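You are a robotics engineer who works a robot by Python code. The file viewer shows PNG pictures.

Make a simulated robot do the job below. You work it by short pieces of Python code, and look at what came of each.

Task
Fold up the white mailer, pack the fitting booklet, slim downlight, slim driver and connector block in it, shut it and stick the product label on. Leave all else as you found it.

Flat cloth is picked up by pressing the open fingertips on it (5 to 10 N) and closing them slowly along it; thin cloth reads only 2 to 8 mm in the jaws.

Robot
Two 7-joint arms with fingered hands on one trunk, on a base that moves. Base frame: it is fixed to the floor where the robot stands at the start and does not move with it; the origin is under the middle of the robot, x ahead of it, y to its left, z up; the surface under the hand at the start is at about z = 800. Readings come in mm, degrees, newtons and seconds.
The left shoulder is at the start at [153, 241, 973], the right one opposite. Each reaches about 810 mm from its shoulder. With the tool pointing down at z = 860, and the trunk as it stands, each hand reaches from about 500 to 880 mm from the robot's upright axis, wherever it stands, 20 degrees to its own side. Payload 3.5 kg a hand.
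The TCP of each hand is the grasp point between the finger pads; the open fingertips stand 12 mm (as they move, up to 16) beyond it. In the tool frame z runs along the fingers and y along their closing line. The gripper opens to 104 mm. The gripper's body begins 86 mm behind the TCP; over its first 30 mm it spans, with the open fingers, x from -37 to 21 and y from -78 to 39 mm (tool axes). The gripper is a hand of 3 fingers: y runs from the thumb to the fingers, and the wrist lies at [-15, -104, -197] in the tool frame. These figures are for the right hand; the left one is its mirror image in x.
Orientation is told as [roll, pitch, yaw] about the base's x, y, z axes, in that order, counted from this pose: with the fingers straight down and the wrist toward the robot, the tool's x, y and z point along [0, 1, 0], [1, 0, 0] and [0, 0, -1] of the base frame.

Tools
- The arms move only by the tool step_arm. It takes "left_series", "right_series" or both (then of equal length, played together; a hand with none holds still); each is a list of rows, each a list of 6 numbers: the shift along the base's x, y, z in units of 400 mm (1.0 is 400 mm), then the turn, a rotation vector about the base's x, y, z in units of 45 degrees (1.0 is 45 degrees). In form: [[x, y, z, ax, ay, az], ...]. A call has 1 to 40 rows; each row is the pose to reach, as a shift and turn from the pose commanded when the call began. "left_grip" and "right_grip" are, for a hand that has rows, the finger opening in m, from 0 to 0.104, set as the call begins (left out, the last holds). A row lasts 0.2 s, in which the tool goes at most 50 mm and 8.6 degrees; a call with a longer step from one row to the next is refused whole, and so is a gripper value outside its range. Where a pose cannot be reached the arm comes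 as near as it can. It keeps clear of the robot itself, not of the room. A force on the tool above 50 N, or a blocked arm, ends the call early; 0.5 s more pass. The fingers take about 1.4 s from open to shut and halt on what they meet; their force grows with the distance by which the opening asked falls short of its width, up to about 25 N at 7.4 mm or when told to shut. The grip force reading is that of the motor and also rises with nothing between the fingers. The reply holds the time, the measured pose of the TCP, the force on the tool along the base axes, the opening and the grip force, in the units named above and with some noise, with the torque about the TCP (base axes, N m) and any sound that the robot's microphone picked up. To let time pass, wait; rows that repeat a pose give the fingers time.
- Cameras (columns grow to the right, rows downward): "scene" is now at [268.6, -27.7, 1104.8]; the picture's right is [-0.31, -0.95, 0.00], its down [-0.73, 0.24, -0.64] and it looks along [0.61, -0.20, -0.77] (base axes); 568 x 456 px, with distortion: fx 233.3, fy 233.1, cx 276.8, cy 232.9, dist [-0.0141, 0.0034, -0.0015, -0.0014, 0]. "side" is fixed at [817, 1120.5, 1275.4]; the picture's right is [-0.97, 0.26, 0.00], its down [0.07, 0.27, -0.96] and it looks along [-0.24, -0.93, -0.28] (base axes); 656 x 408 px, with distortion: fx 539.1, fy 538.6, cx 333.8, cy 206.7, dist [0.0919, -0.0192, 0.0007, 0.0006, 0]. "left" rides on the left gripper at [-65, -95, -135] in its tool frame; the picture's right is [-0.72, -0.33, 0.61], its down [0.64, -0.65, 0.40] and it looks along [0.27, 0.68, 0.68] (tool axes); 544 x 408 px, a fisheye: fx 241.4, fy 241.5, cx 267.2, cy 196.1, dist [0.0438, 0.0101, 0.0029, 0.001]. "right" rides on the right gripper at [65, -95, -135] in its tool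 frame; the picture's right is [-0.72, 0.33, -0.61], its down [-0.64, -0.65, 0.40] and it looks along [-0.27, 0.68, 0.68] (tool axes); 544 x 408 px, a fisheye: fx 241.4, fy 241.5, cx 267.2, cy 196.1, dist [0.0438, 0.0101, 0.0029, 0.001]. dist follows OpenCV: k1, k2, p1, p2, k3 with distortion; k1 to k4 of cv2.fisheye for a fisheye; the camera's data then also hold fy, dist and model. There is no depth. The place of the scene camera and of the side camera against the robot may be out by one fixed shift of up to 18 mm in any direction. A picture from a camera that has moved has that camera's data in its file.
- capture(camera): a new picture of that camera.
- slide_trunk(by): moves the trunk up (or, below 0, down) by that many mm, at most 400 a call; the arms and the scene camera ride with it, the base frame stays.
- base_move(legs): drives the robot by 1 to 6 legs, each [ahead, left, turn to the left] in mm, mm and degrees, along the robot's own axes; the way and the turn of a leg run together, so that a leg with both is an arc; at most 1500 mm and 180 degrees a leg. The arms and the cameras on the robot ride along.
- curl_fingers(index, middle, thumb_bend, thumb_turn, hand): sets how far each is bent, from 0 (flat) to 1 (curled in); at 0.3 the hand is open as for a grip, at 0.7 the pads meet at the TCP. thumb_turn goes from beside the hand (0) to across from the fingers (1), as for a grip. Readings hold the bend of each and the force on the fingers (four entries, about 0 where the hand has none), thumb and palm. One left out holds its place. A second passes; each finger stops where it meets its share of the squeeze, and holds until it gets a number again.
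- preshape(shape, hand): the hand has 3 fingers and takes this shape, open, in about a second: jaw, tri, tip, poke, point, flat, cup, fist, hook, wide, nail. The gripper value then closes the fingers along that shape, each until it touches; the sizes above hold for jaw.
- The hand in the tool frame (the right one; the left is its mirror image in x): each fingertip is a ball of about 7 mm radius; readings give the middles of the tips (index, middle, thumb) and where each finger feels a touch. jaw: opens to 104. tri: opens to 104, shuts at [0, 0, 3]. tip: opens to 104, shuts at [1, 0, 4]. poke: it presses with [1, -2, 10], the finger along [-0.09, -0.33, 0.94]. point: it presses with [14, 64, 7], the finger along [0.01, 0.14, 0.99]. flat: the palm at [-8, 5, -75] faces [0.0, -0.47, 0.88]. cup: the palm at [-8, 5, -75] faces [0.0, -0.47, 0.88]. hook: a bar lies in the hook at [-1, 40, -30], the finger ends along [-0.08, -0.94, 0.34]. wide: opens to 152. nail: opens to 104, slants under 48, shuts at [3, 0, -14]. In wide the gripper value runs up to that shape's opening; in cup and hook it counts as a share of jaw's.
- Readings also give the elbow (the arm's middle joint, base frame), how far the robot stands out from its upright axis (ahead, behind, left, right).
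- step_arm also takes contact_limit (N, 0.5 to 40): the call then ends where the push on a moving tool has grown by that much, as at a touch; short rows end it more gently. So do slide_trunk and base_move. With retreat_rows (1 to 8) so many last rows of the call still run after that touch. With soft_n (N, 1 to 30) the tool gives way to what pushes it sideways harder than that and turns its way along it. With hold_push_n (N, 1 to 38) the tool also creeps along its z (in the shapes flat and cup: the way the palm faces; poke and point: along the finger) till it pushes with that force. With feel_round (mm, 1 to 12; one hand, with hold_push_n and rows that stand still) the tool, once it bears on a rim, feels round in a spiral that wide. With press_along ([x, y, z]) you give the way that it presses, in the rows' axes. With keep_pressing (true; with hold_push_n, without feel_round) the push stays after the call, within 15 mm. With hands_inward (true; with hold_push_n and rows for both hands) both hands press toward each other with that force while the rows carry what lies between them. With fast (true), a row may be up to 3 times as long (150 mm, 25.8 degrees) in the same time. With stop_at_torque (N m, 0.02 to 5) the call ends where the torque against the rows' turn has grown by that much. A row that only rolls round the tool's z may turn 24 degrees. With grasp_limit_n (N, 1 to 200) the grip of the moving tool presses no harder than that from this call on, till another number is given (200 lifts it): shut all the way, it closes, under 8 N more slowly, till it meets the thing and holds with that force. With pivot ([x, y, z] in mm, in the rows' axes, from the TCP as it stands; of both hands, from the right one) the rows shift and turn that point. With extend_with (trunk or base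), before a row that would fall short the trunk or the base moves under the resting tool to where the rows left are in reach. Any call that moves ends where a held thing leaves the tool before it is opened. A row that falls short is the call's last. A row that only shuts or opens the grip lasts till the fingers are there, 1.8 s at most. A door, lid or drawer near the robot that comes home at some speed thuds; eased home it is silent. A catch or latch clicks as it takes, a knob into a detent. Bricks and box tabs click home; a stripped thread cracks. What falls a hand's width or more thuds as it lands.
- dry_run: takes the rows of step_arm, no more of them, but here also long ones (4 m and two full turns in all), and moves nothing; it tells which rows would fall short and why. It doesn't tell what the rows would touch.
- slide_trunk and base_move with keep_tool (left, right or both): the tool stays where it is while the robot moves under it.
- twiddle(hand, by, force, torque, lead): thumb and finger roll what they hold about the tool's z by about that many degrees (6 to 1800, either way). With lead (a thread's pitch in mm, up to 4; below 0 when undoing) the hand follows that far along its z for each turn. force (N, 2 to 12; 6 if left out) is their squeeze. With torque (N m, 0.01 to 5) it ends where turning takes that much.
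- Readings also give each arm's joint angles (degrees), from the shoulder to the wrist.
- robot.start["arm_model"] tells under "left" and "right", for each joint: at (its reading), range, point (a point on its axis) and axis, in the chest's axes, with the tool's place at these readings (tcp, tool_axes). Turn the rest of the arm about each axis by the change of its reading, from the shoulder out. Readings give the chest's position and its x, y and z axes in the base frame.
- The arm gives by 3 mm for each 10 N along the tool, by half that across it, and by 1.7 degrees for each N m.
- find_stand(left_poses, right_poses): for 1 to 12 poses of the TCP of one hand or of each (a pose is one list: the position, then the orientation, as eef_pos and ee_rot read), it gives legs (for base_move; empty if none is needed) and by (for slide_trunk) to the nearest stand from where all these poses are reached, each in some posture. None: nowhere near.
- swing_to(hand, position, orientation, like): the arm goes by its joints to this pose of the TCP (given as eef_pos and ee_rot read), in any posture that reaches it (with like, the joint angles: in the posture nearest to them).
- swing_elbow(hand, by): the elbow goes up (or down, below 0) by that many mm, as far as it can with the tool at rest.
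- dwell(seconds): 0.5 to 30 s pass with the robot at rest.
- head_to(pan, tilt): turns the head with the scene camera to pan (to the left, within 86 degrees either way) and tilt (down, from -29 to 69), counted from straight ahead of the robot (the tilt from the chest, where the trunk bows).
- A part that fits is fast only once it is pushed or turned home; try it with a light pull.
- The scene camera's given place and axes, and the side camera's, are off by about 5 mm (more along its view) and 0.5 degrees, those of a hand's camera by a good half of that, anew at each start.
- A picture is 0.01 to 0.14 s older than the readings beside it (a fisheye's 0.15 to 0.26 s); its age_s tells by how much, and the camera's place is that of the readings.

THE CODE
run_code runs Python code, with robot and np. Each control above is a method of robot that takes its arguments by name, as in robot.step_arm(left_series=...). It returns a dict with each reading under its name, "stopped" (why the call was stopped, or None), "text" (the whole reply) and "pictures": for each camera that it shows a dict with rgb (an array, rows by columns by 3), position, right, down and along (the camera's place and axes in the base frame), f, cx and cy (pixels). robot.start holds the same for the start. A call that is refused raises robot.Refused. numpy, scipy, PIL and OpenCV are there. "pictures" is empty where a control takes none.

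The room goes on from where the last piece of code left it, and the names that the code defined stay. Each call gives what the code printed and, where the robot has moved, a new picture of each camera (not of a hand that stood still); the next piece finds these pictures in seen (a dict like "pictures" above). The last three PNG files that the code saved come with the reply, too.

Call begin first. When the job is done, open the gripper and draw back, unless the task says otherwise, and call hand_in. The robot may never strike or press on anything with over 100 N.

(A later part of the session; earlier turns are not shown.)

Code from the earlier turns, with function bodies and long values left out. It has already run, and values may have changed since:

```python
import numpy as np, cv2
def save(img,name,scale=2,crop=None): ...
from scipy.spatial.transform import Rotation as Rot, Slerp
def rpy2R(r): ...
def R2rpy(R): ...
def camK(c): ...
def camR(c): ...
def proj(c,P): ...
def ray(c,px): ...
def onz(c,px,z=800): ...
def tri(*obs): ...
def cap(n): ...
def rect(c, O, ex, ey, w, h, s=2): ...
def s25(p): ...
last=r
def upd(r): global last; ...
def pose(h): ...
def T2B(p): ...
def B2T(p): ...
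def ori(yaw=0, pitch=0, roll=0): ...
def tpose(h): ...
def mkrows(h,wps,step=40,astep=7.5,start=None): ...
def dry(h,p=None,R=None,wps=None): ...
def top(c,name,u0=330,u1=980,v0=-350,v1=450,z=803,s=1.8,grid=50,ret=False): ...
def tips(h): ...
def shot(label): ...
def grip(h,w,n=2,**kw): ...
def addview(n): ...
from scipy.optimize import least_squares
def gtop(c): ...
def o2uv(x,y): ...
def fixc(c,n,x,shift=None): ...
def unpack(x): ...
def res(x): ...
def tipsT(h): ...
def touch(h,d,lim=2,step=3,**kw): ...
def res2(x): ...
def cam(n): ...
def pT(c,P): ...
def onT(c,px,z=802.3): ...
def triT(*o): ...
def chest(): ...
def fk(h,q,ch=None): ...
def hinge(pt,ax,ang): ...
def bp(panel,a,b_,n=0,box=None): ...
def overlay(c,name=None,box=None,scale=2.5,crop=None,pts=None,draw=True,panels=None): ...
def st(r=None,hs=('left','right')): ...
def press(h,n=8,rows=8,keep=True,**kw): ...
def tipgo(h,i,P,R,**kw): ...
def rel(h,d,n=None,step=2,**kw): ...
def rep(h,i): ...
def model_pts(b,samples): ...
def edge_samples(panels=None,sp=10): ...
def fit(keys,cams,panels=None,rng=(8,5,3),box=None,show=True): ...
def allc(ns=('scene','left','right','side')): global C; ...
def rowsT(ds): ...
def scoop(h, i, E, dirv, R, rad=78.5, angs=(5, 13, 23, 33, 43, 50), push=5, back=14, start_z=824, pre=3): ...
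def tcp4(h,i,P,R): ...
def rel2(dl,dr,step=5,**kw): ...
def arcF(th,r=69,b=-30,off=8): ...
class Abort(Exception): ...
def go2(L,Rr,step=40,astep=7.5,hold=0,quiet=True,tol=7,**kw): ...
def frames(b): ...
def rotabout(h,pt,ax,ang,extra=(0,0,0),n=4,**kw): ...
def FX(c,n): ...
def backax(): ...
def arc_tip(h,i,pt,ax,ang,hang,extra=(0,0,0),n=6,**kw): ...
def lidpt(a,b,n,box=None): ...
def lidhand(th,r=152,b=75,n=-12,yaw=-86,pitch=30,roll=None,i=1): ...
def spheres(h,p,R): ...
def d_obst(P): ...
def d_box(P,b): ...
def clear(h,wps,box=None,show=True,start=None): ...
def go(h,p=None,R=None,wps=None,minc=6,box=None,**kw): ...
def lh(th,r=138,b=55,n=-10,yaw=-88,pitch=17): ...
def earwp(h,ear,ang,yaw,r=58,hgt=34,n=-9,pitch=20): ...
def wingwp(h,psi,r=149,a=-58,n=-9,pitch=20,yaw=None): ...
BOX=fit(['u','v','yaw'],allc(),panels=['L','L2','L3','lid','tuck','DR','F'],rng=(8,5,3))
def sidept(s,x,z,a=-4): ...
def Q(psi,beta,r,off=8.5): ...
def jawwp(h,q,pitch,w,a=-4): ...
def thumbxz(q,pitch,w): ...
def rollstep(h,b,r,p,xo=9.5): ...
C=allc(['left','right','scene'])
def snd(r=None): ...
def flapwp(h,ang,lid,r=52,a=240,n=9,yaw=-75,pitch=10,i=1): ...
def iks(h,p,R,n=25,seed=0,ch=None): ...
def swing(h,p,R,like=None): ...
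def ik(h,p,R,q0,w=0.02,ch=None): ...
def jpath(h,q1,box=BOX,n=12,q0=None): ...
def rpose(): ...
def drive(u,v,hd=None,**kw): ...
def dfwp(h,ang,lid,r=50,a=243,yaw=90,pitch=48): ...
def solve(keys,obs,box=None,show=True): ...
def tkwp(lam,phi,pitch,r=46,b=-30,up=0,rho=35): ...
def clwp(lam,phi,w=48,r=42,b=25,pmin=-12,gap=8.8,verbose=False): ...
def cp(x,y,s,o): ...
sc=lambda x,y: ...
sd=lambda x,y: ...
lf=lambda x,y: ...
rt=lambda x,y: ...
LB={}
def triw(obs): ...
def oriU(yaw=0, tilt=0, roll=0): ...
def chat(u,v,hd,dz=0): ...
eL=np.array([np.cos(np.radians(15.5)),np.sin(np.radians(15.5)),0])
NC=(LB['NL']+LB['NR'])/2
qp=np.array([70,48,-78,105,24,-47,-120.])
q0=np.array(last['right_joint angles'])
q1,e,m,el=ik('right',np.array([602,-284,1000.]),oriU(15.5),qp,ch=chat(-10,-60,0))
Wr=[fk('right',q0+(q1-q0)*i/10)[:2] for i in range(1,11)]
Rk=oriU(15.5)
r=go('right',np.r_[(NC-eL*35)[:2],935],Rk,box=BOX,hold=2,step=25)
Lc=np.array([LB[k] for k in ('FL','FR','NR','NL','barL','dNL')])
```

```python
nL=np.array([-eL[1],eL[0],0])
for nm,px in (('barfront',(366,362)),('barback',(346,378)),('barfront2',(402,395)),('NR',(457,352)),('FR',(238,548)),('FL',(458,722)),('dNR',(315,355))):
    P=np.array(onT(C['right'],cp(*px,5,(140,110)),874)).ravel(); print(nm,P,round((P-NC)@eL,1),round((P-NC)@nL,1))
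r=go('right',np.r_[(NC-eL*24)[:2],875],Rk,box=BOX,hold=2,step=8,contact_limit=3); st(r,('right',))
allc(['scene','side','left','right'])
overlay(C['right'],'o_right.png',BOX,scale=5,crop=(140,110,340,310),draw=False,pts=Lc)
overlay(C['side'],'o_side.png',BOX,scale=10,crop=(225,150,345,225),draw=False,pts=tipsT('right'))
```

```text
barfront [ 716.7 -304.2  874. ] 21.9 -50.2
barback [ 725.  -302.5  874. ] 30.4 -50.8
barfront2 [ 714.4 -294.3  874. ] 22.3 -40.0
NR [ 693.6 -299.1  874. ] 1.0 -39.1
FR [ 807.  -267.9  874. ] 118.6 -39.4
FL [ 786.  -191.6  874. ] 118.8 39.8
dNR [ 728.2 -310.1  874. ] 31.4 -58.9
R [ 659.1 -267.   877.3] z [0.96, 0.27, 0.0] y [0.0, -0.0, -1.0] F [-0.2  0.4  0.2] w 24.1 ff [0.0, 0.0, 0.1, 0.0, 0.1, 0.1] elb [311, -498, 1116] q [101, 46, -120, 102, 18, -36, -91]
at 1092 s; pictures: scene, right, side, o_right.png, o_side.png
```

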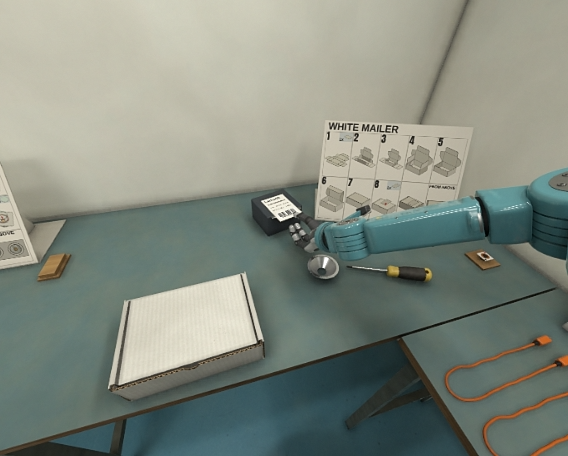

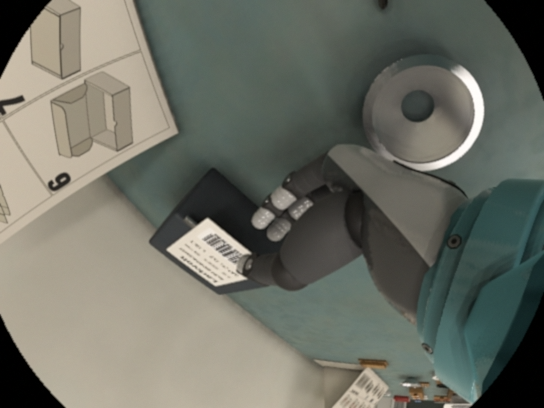

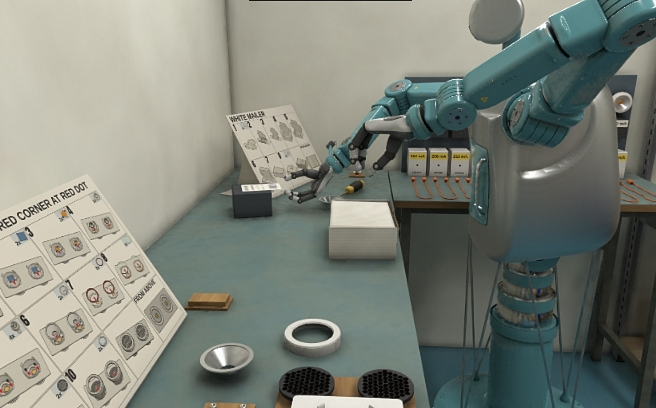

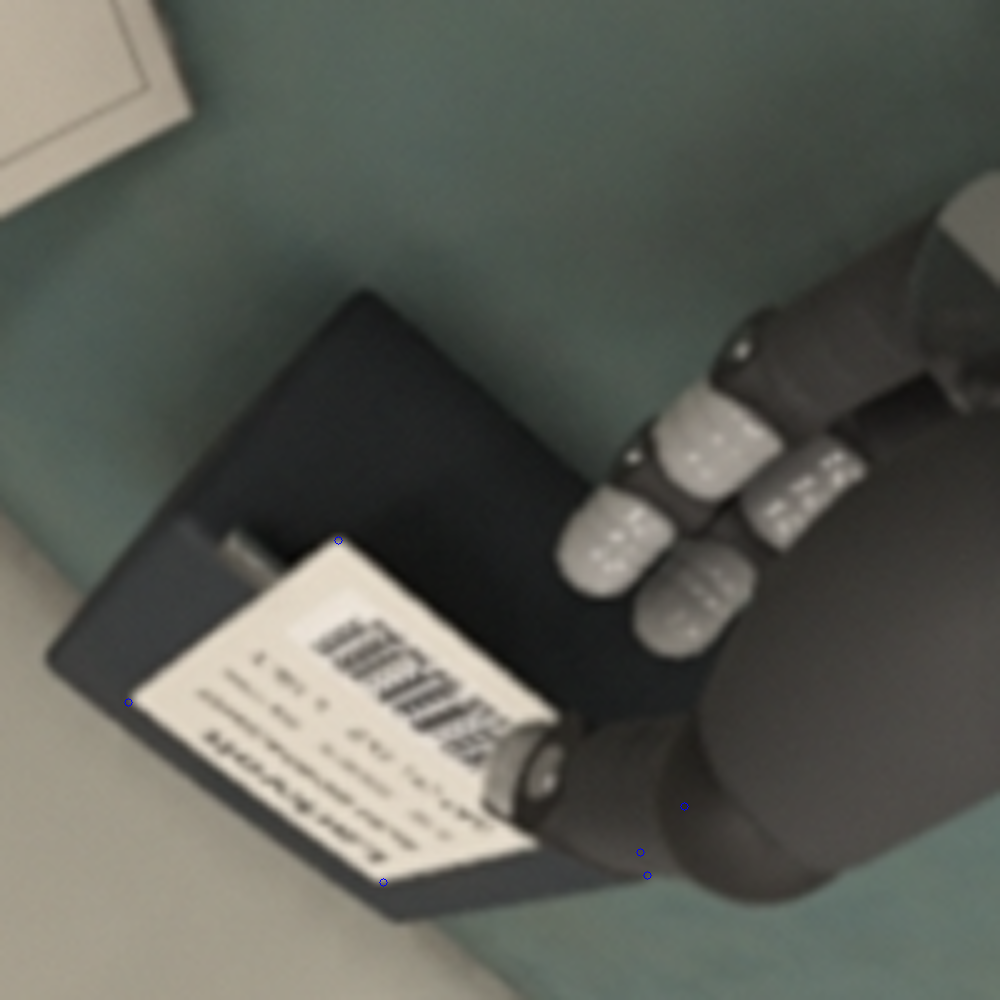

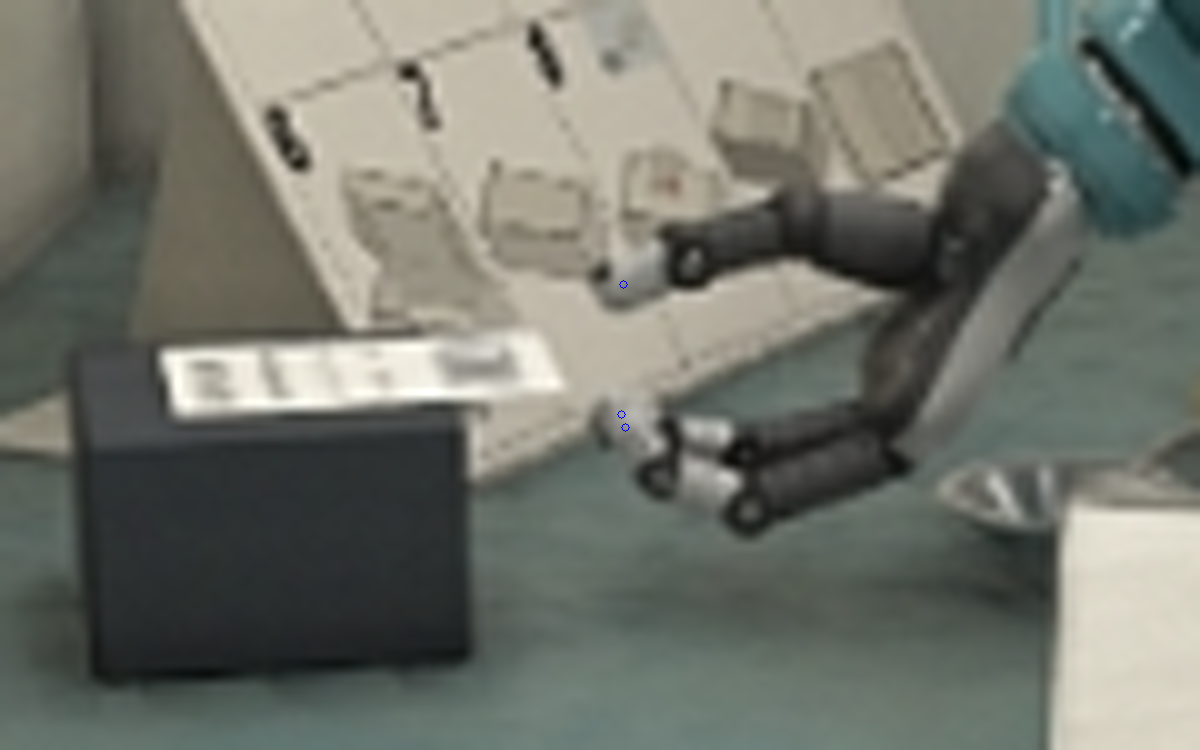

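```python
tgt=np.r_[(NC+eL*6)[:2],874.5]
p,_=tpose('right')
r=rel('right',np.r_[0,0,tgt[2]-p[2]],step=1.5)
p,_=tpose('right'); r=rel('right',tgt-p,step=3,contact_limit=2.5); st(r,('right',))
p,_=tpose('right'); print((p-NC)@eL,(p-NC)@nL,p[2]); print(tipsT('right'))
allc(['scene','side','left','right'])
overlay(C['right'],'o_right.png',BOX,scale=5,crop=(140,130,340,330),draw=False,pts=Lc)
overlay(C['side'],'o_side.png',BOX,scale=10,crop=(225,150,345,225),draw=False,pts=tipsT('right'))
```

```text
R [ 688.6 -259.7  875.9] z [0.96, 0.27, -0.0] y [0.0, -0.01, -1.0] F [-0.6 -0.1  0. ] w 24.1 ff [0.1, 0.0, 0.0, 0.1, 0.0, 0.0] elb [328, -477, 1119] q [101, 42, -120, 94, 21, -33, -92]
6.727338901503816 0.14569806991634449 875.9
[[ 694.3 -263.9  855.4]
 [ 691.  -248.5  855.5]
 [ 691.8 -258.9  897.4]]
at 1095 s; pictures: scene, right, side, o_right.png, o_side.png
```

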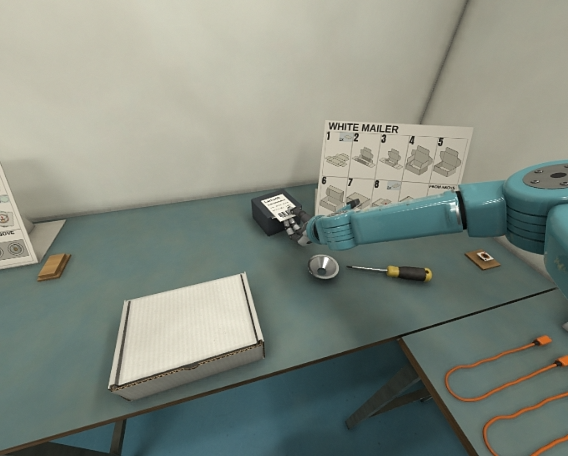

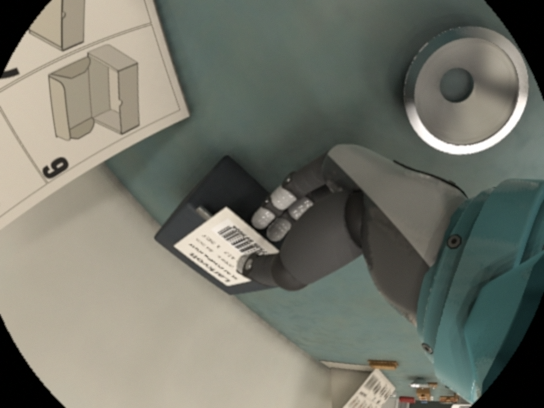

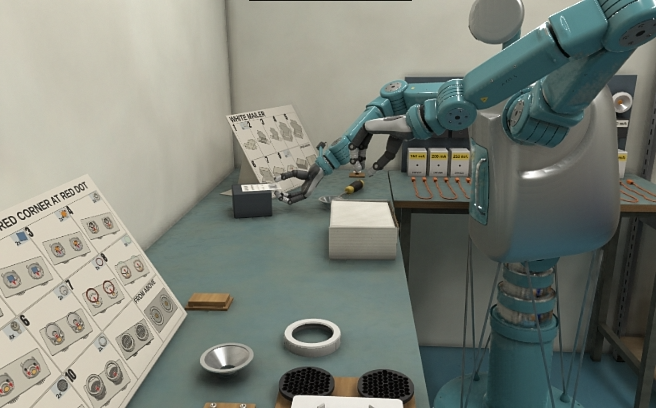

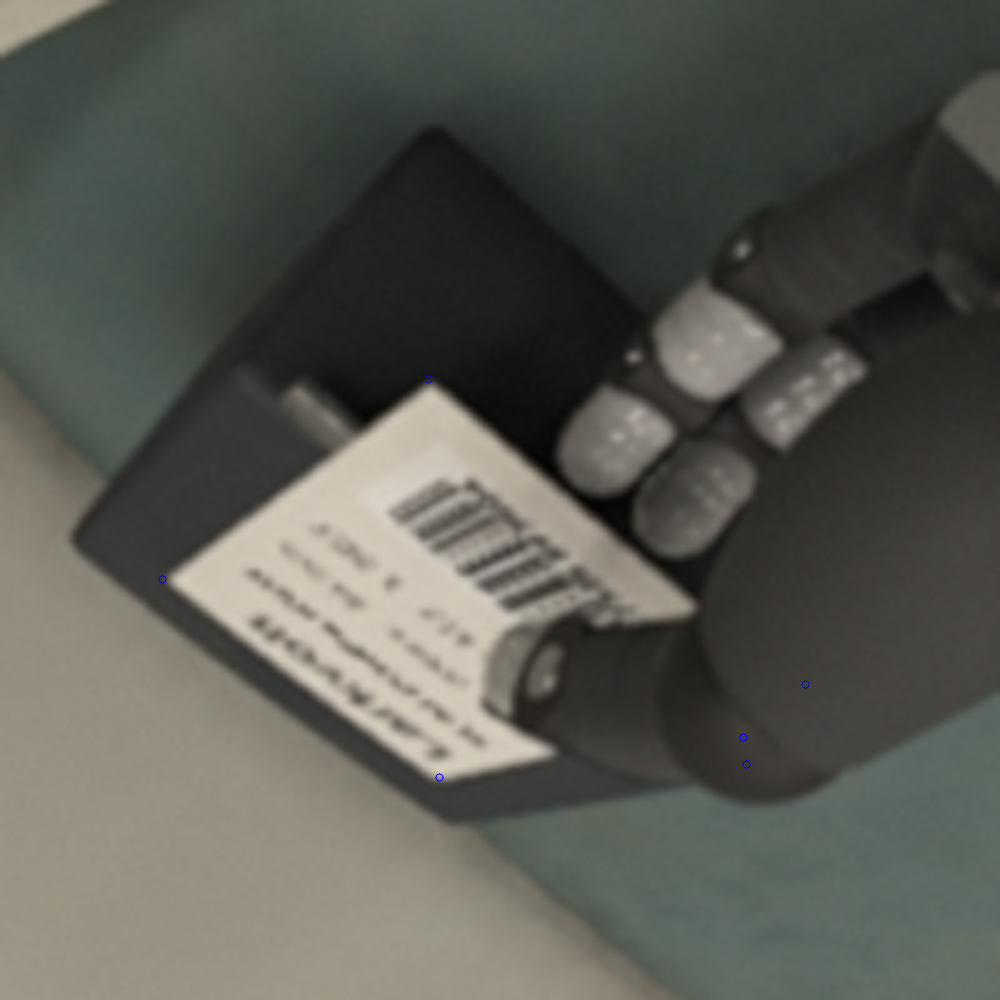

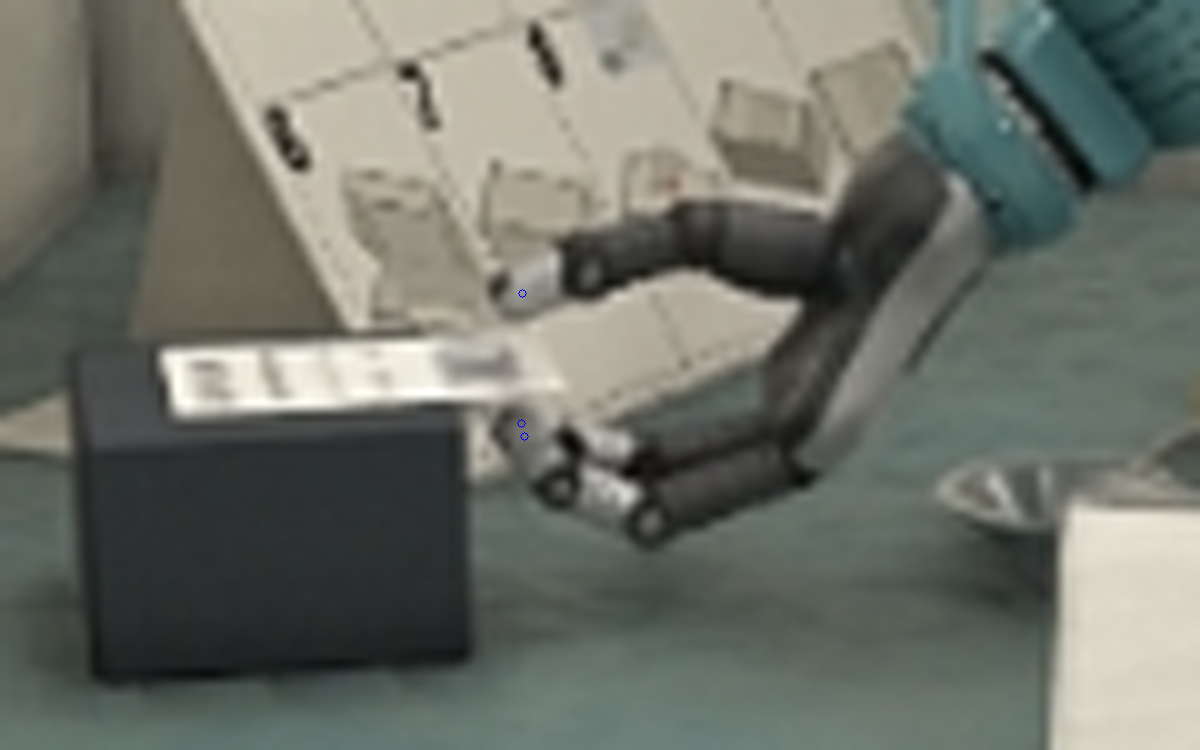

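```python
r=rel('right',(0,0,-1.5),step=1)
r=grip('right',0,n=8,grasp_limit_n=6); st(r,('right',)); print(tips('right'),r['right_bend']); print(r['text'][:900])
allc(['scene','side','left','right'])
overlay(C['right'],'o_right.png',BOX,scale=5,crop=(140,130,340,330),draw=False,pts=Lc)
overlay(C['side'],'o_side.png',BOX,scale=10,crop=(225,150,345,225),draw=False,pts=tipsT('right'))
```

```text
R [ 687.6 -259.4  873.7] z [0.96, 0.27, -0.0] y [0.0, -0.0, -1.0] F [-0.4 -0.4  0.5] w 0.0 ff [4.3, 0.8, 0.1, 0.0, 5.6, 0.0] elb [329, -475, 1117] q [101, 42, -120, 94, 21, -33, -92]
[[  5.4   2.9   3.8]
 [-10.6   4.4   3.1]
 [  0.3  -7.6   3.2]] [0.7, 0.71, 0.7, 1.0]
time: 1098.5
left_eef_pos: [481.0, 93.6, 1040.8]
left_ee_rot: [0.0, -25.0, -41.9]
left_ft_force: [-0.1, -0.2, 0.9]
left_mean force: [-0.17, 0.0, 0.03]
left_wrist_torque: [-0.01, -0.01, 0.03]
left_grip_width: 8.1
left_gripper_force: 0.1
left_shape: jaw
left_bend: [0.67, 0.67, 0.67, 1.0]
left_finger forces: [0.0, 0.0, 0.0, 0.0, 0.0, 0.1]
left_fingertips: [[-6.2, 10.3, 4.5], [11.6, 11.6, 4.5], [0.1, -12.1, 3.3]]
left_joint angles: [26.8, 131.4, -26.6, 142.8, 155.2, 7.4, -39.5]
left_elbow: [173.6, 381.0, 1322.4]
right_eef_pos: [574.9, -457.8, 873.7]
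right_ee_rot: [87.3, 89.8, -94.7]
right_ft_force: [-0.5, -0.3, 0.5]
right_mean force: [-0.02, -0.09, 0.12]
right_wrist_torque: [0.02, -0.02, 0.0]
right_grip_width: 0.0
right_gripper_force: 6.1
right_shape: jaw
right_bend: [0.7, 0.71, 0.7, 1.0]
right_finger forces: [4.3, 0.8, 0.1, 0.0, 5.6, 0.0]
right_fingertips: [[5.4, 2.9, 3.8], [-10.6, 4.4, 3.1
at 1099 s; pictures: scene, right, side, o_right.png, o_side.png
```

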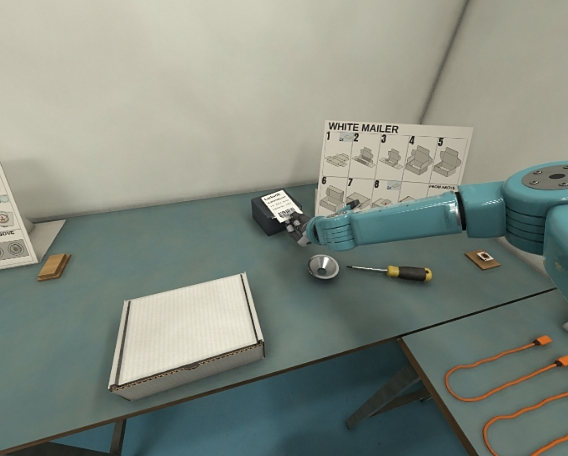

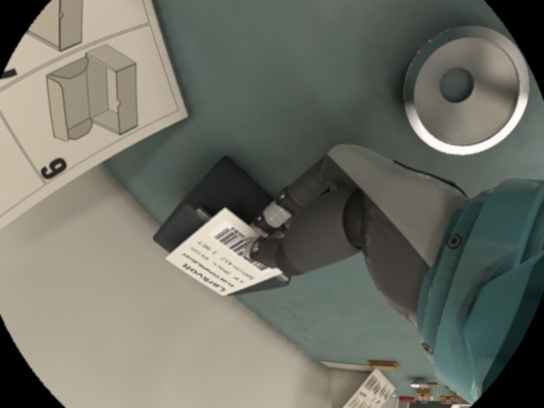

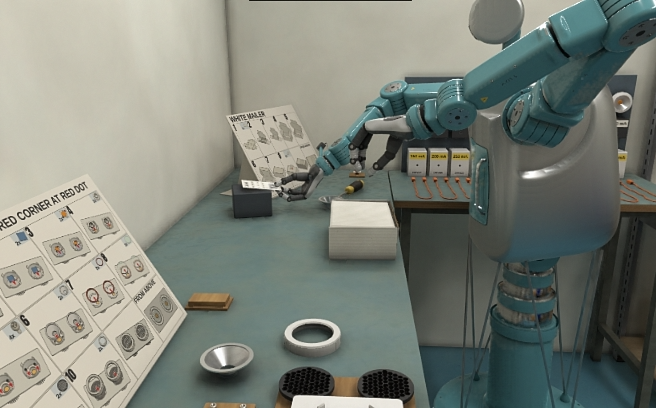

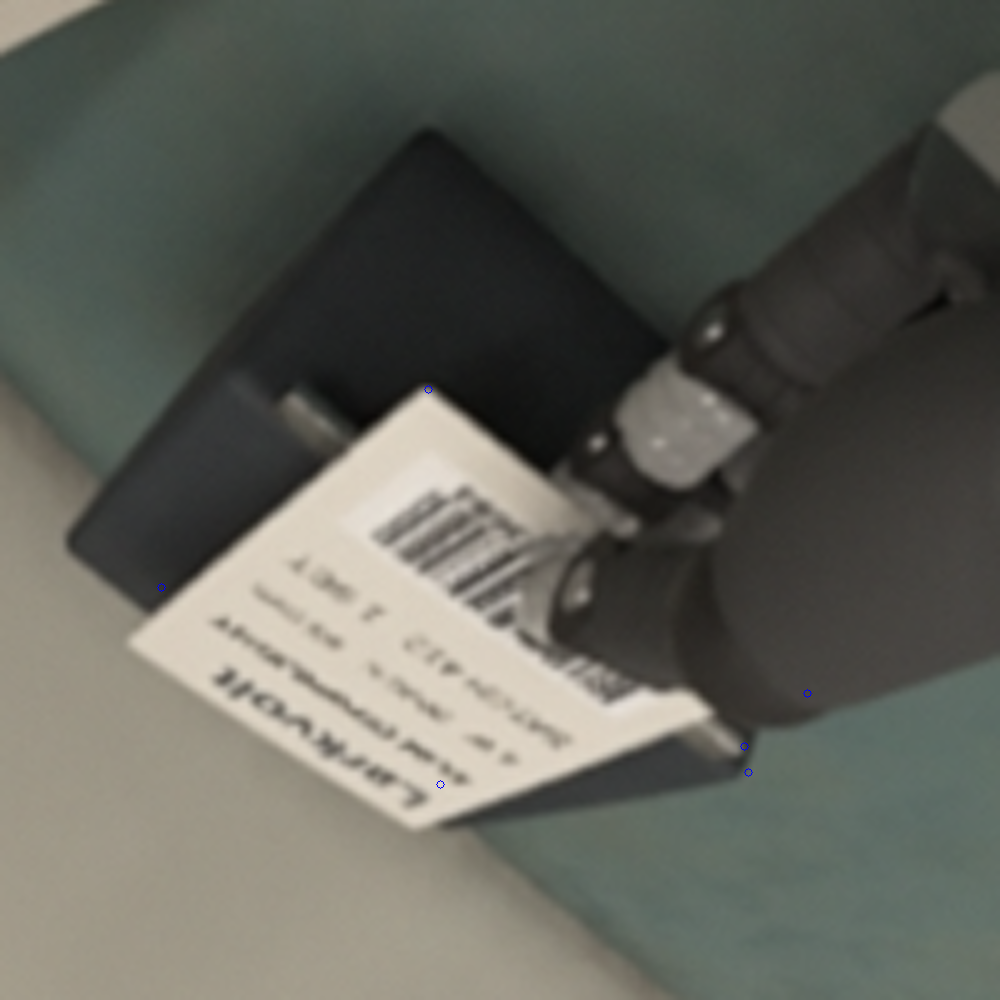

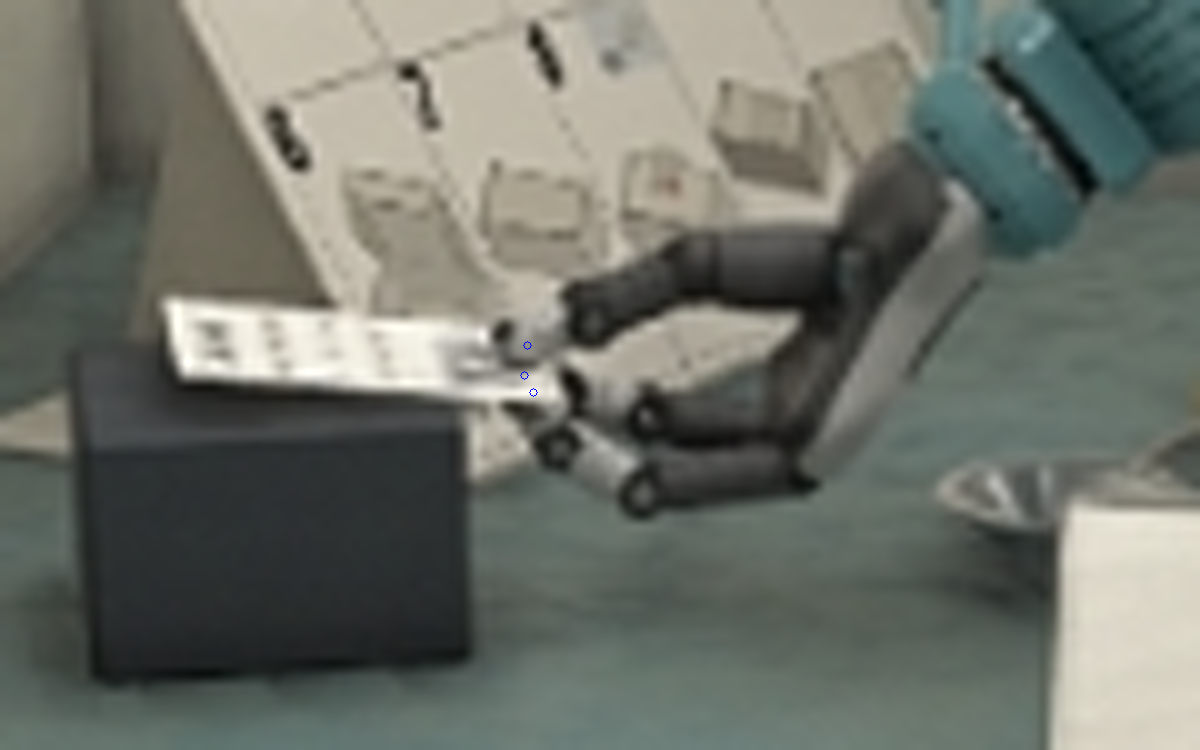

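```python
r=rel('right',np.r_[-eL[:2]*4,20],step=3); st(r,('right',))
r=rel('right',np.r_[-eL[:2]*60,70],step=10); st(r,('right',)); print(tips('right'))
allc(['scene','side','left','right'])
overlay(C['right'],'o_right.png',BOX,scale=6,crop=(150,180,320,310),draw=False)
overlay(C['side'],'o_side.png',BOX,scale=12,crop=(250,130,340,185),draw=False)
overlay(C['scene'],'o_scene.png',BOX,scale=12,crop=(250,165,340,245),draw=False)
```

```text
R [ 684.  -260.3  890.5] z [0.96, 0.27, -0.0] y [0.0, -0.01, -1.0] F [-0.2 -0.6 -0.2] w 0.0 ff [4.3, 1.4, 0.1, 0.0, 5.6, 0.0] elb [322, -480, 1132] q [104, 43, -120, 97, 24, -34, -94]
R [ 624.8 -276.9  963. ] z [0.96, 0.27, -0.0] y [0.0, -0.0, -1.0] F [0.4 0.3 0.6] w 0.0 ff [4.5, 1.1, 0.0, 0.0, 5.6, 0.0] elb [280, -528, 1175] q [118, 54, -124, 117, 31, -41, -98]
[[  5.4   2.9   3.8]
 [-12.2   5.4   3.2]
 [  1.3  -6.6   2.8]]
at 1103 s; pictures: scene, right, side, o_right.png, o_side.png, o_scene.png
```

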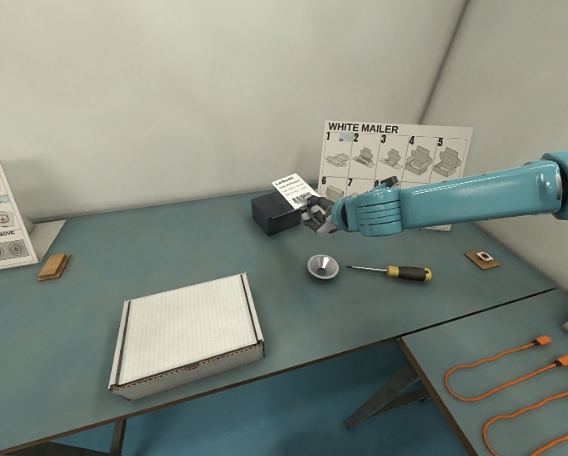

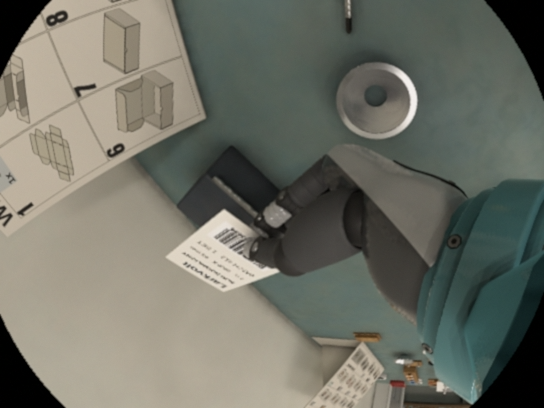

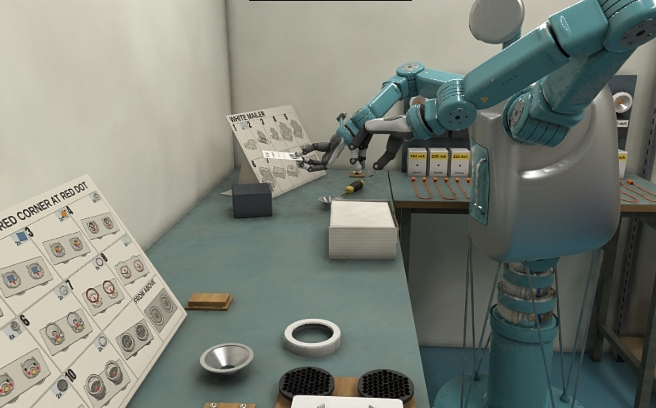

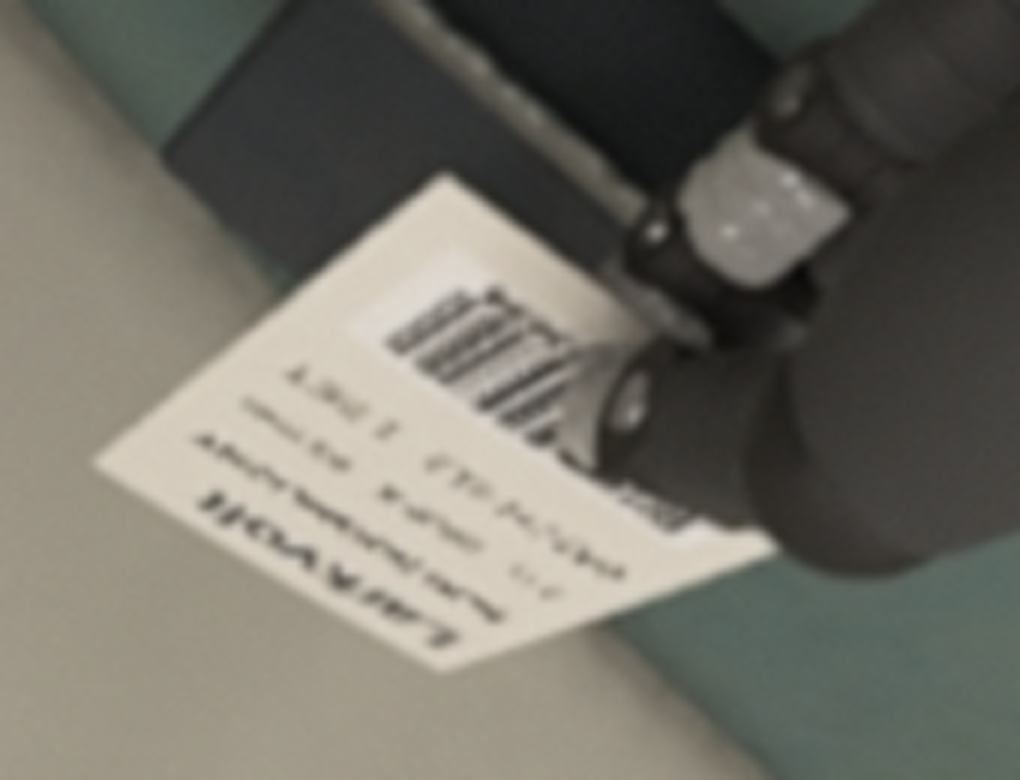

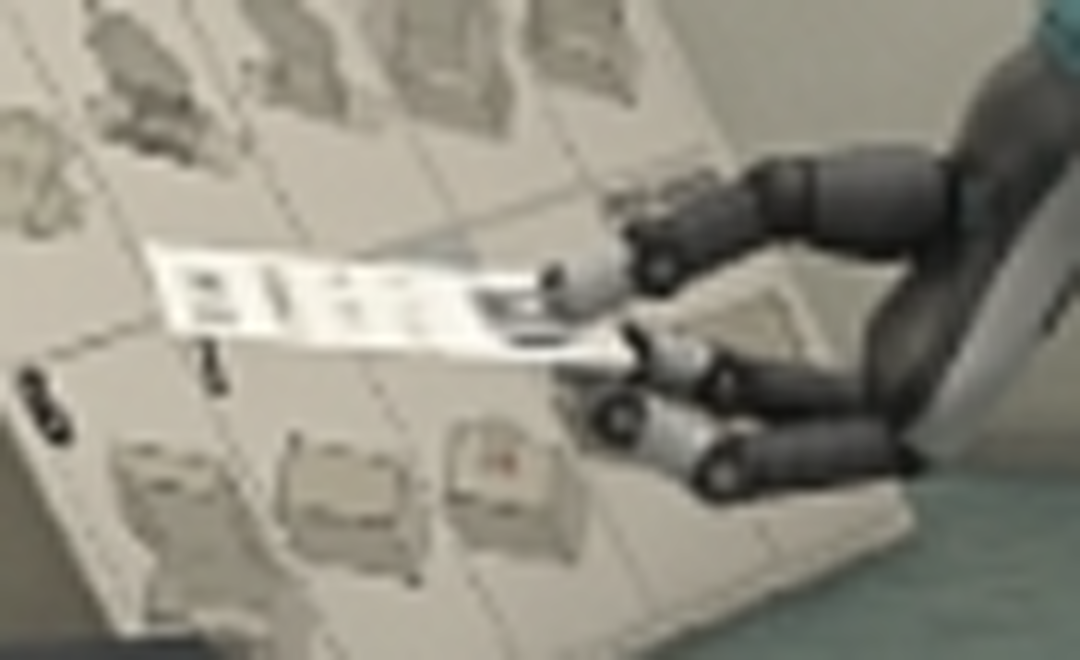

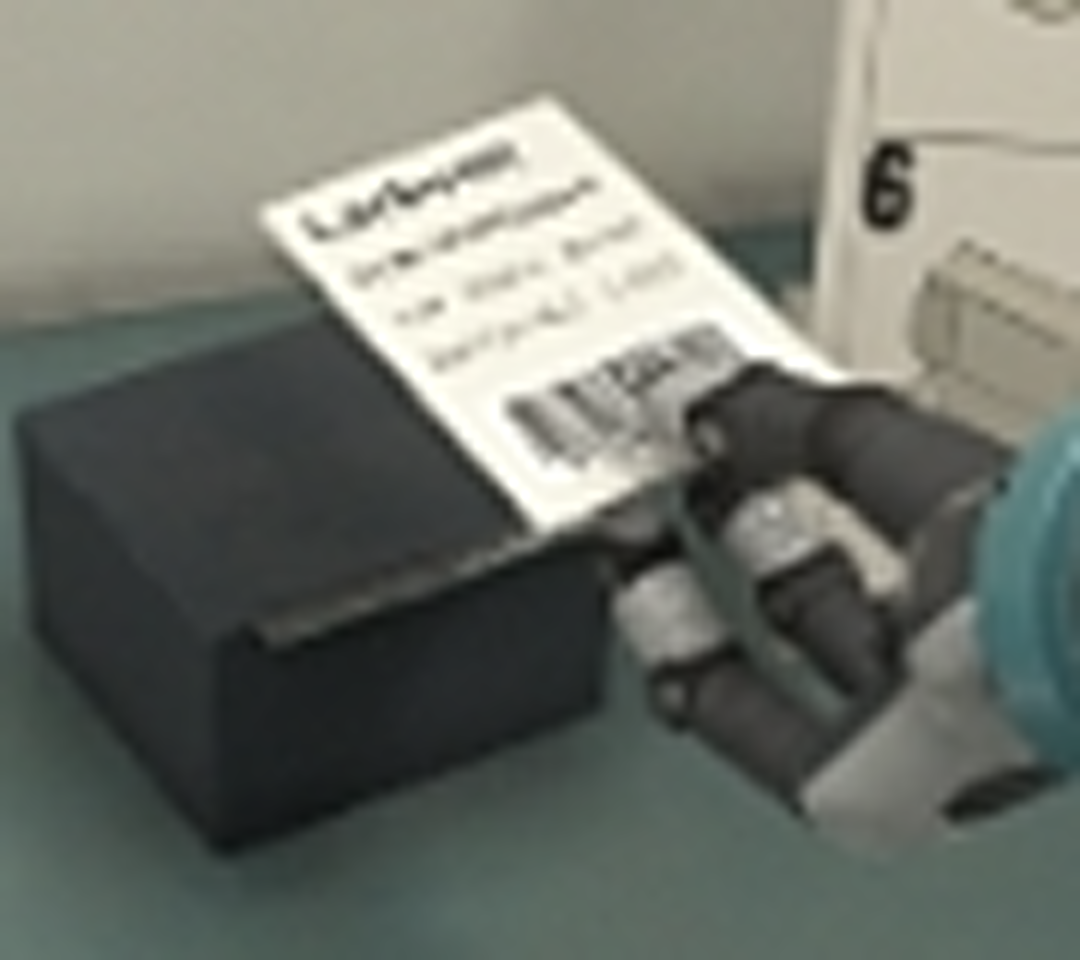

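```python
LW,LL=78,117
LCN={'NL':(0,LW/2),'NR':(0,-LW/2),'FL':(LL,LW/2),'FR':(LL,-LW/2)}
Rn=np.array([[0,-1,0],[0,0,-1],[1,0,0.]])   # label axes (long, left, up) in tool coords as columns
def labT(x):  # pose in tool frame
    return np.array(x[:3]),Rn@Rot.from_rotvec(np.radians(x[3:])).as_matrix()
def labW(x,p=None,R=None):
    if p is None: p,R=tpose('right')
    t,Q=labT(x); return {k:p+R@(t+Q@np.array([a,b,0])) for k,(a,b) in LCN.items()}
def fitlab(obs,x0):
    def rs(x):
        Wd=labW(x); t,Q=labT(x)
        return np.r_[np.concatenate([pT(c,Wd[k]).ravel()-np.array(px) for c,k,px in obs]),0.5*((np.array([0,-1.5,3.5])-t)@Q[:,2])]
    so=least_squares(rs,x0); print(np.round(so.x,1),np.round(so.fun,1)); return so.x
print(np.round(tpose('right')[1]@Rn,2))
obs=[(C['right'],k,cp(*q,6,(150,180))) for k,q in (('NR',(447,170)),('FR',(92,463)),('FL',(440,675)))]+\
    [(C['side'],k,cp(*q,12,(250,130))) for k,q in (('FR',(143,241)),('FL',(172,335)),('NL',(638,366)))]+\
    [(C['scene'],k,cp(*q,12,(250,165))) for k,q in (('FL',(257,212)),('FR',(545,93)),('NL',(540,535)))]
XL=fitlab(obs,[0,-1,-6,0,-6,0]); print(labW(XL))
import glob,os
print(sorted(glob.glob('*.png')))
```

```text
[[ 1.  -0.3 -0. ]
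 [ 0.3  1.   0. ]
 [-0.  -0.   1. ]]
[ 1.   0.4 -6.  -5.2 -6.4 -0.9] [ 0.   0.2 -0.5 -0.2  0.7  0.2 -0.2  0.5 -0.6 -0.1  0.4  0.3 -0.2 -0.3  0.8  0.1  0.3 -0.2  0.4]
{'NL': array([ 609.5, -242. ,  959. ]), 'NR': array([ 629.2, -317.1,  966.3]), 'FL': array([ 721.6, -211.3,  972.1]), 'FR': array([ 741.3, -286.4,  979.4])}
['a.png', 'b.png', 'c.png', 'l.png', 'l0.png', 'l2.png', 'o_left.png', 'o_right.png', 'o_right2.png', 'o_scene.png', 'o_side.png', 'r.png', 'r0.png', 's.png', 's0.png', 's2.png', 'sd.png', 'sd0.png', 't.png', 't2.png', 't3.png']
at 1103 s; pictures: none, as the robot has not moved
```

```python
r=rel('right',(-10,60,45),step=10)
r=upd(robot.head_to(pan=-36,tilt=25)); allc(['scene']); overlay(C['scene'],'o_scene.png',BOX,scale=6,crop=(190,150,390,320),draw=False)
r=upd(robot.head_to(pan=86,tilt=40)); allc(['scene']); overlay(C['scene'],'o_left.png',BOX,scale=2,draw=False)
r=upd(robot.head_to(pan=0,tilt=42))
st(r,('right',))
```

```text
R [ 615.7 -217.7 1008.2] z [0.96, 0.27, -0.0] y [0.0, -0.01, -1.0] F [0.3 0.7 0.7] w 0.0 ff [4.4, 1.8, 0.0, 0.0, 6.1, 0.0] elb [308, -498, 1204] q [122, 46, -120, 120, 39, -50, -95]
at 1110 s; pictures: scene, right, side, o_scene.png, o_left.png
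```

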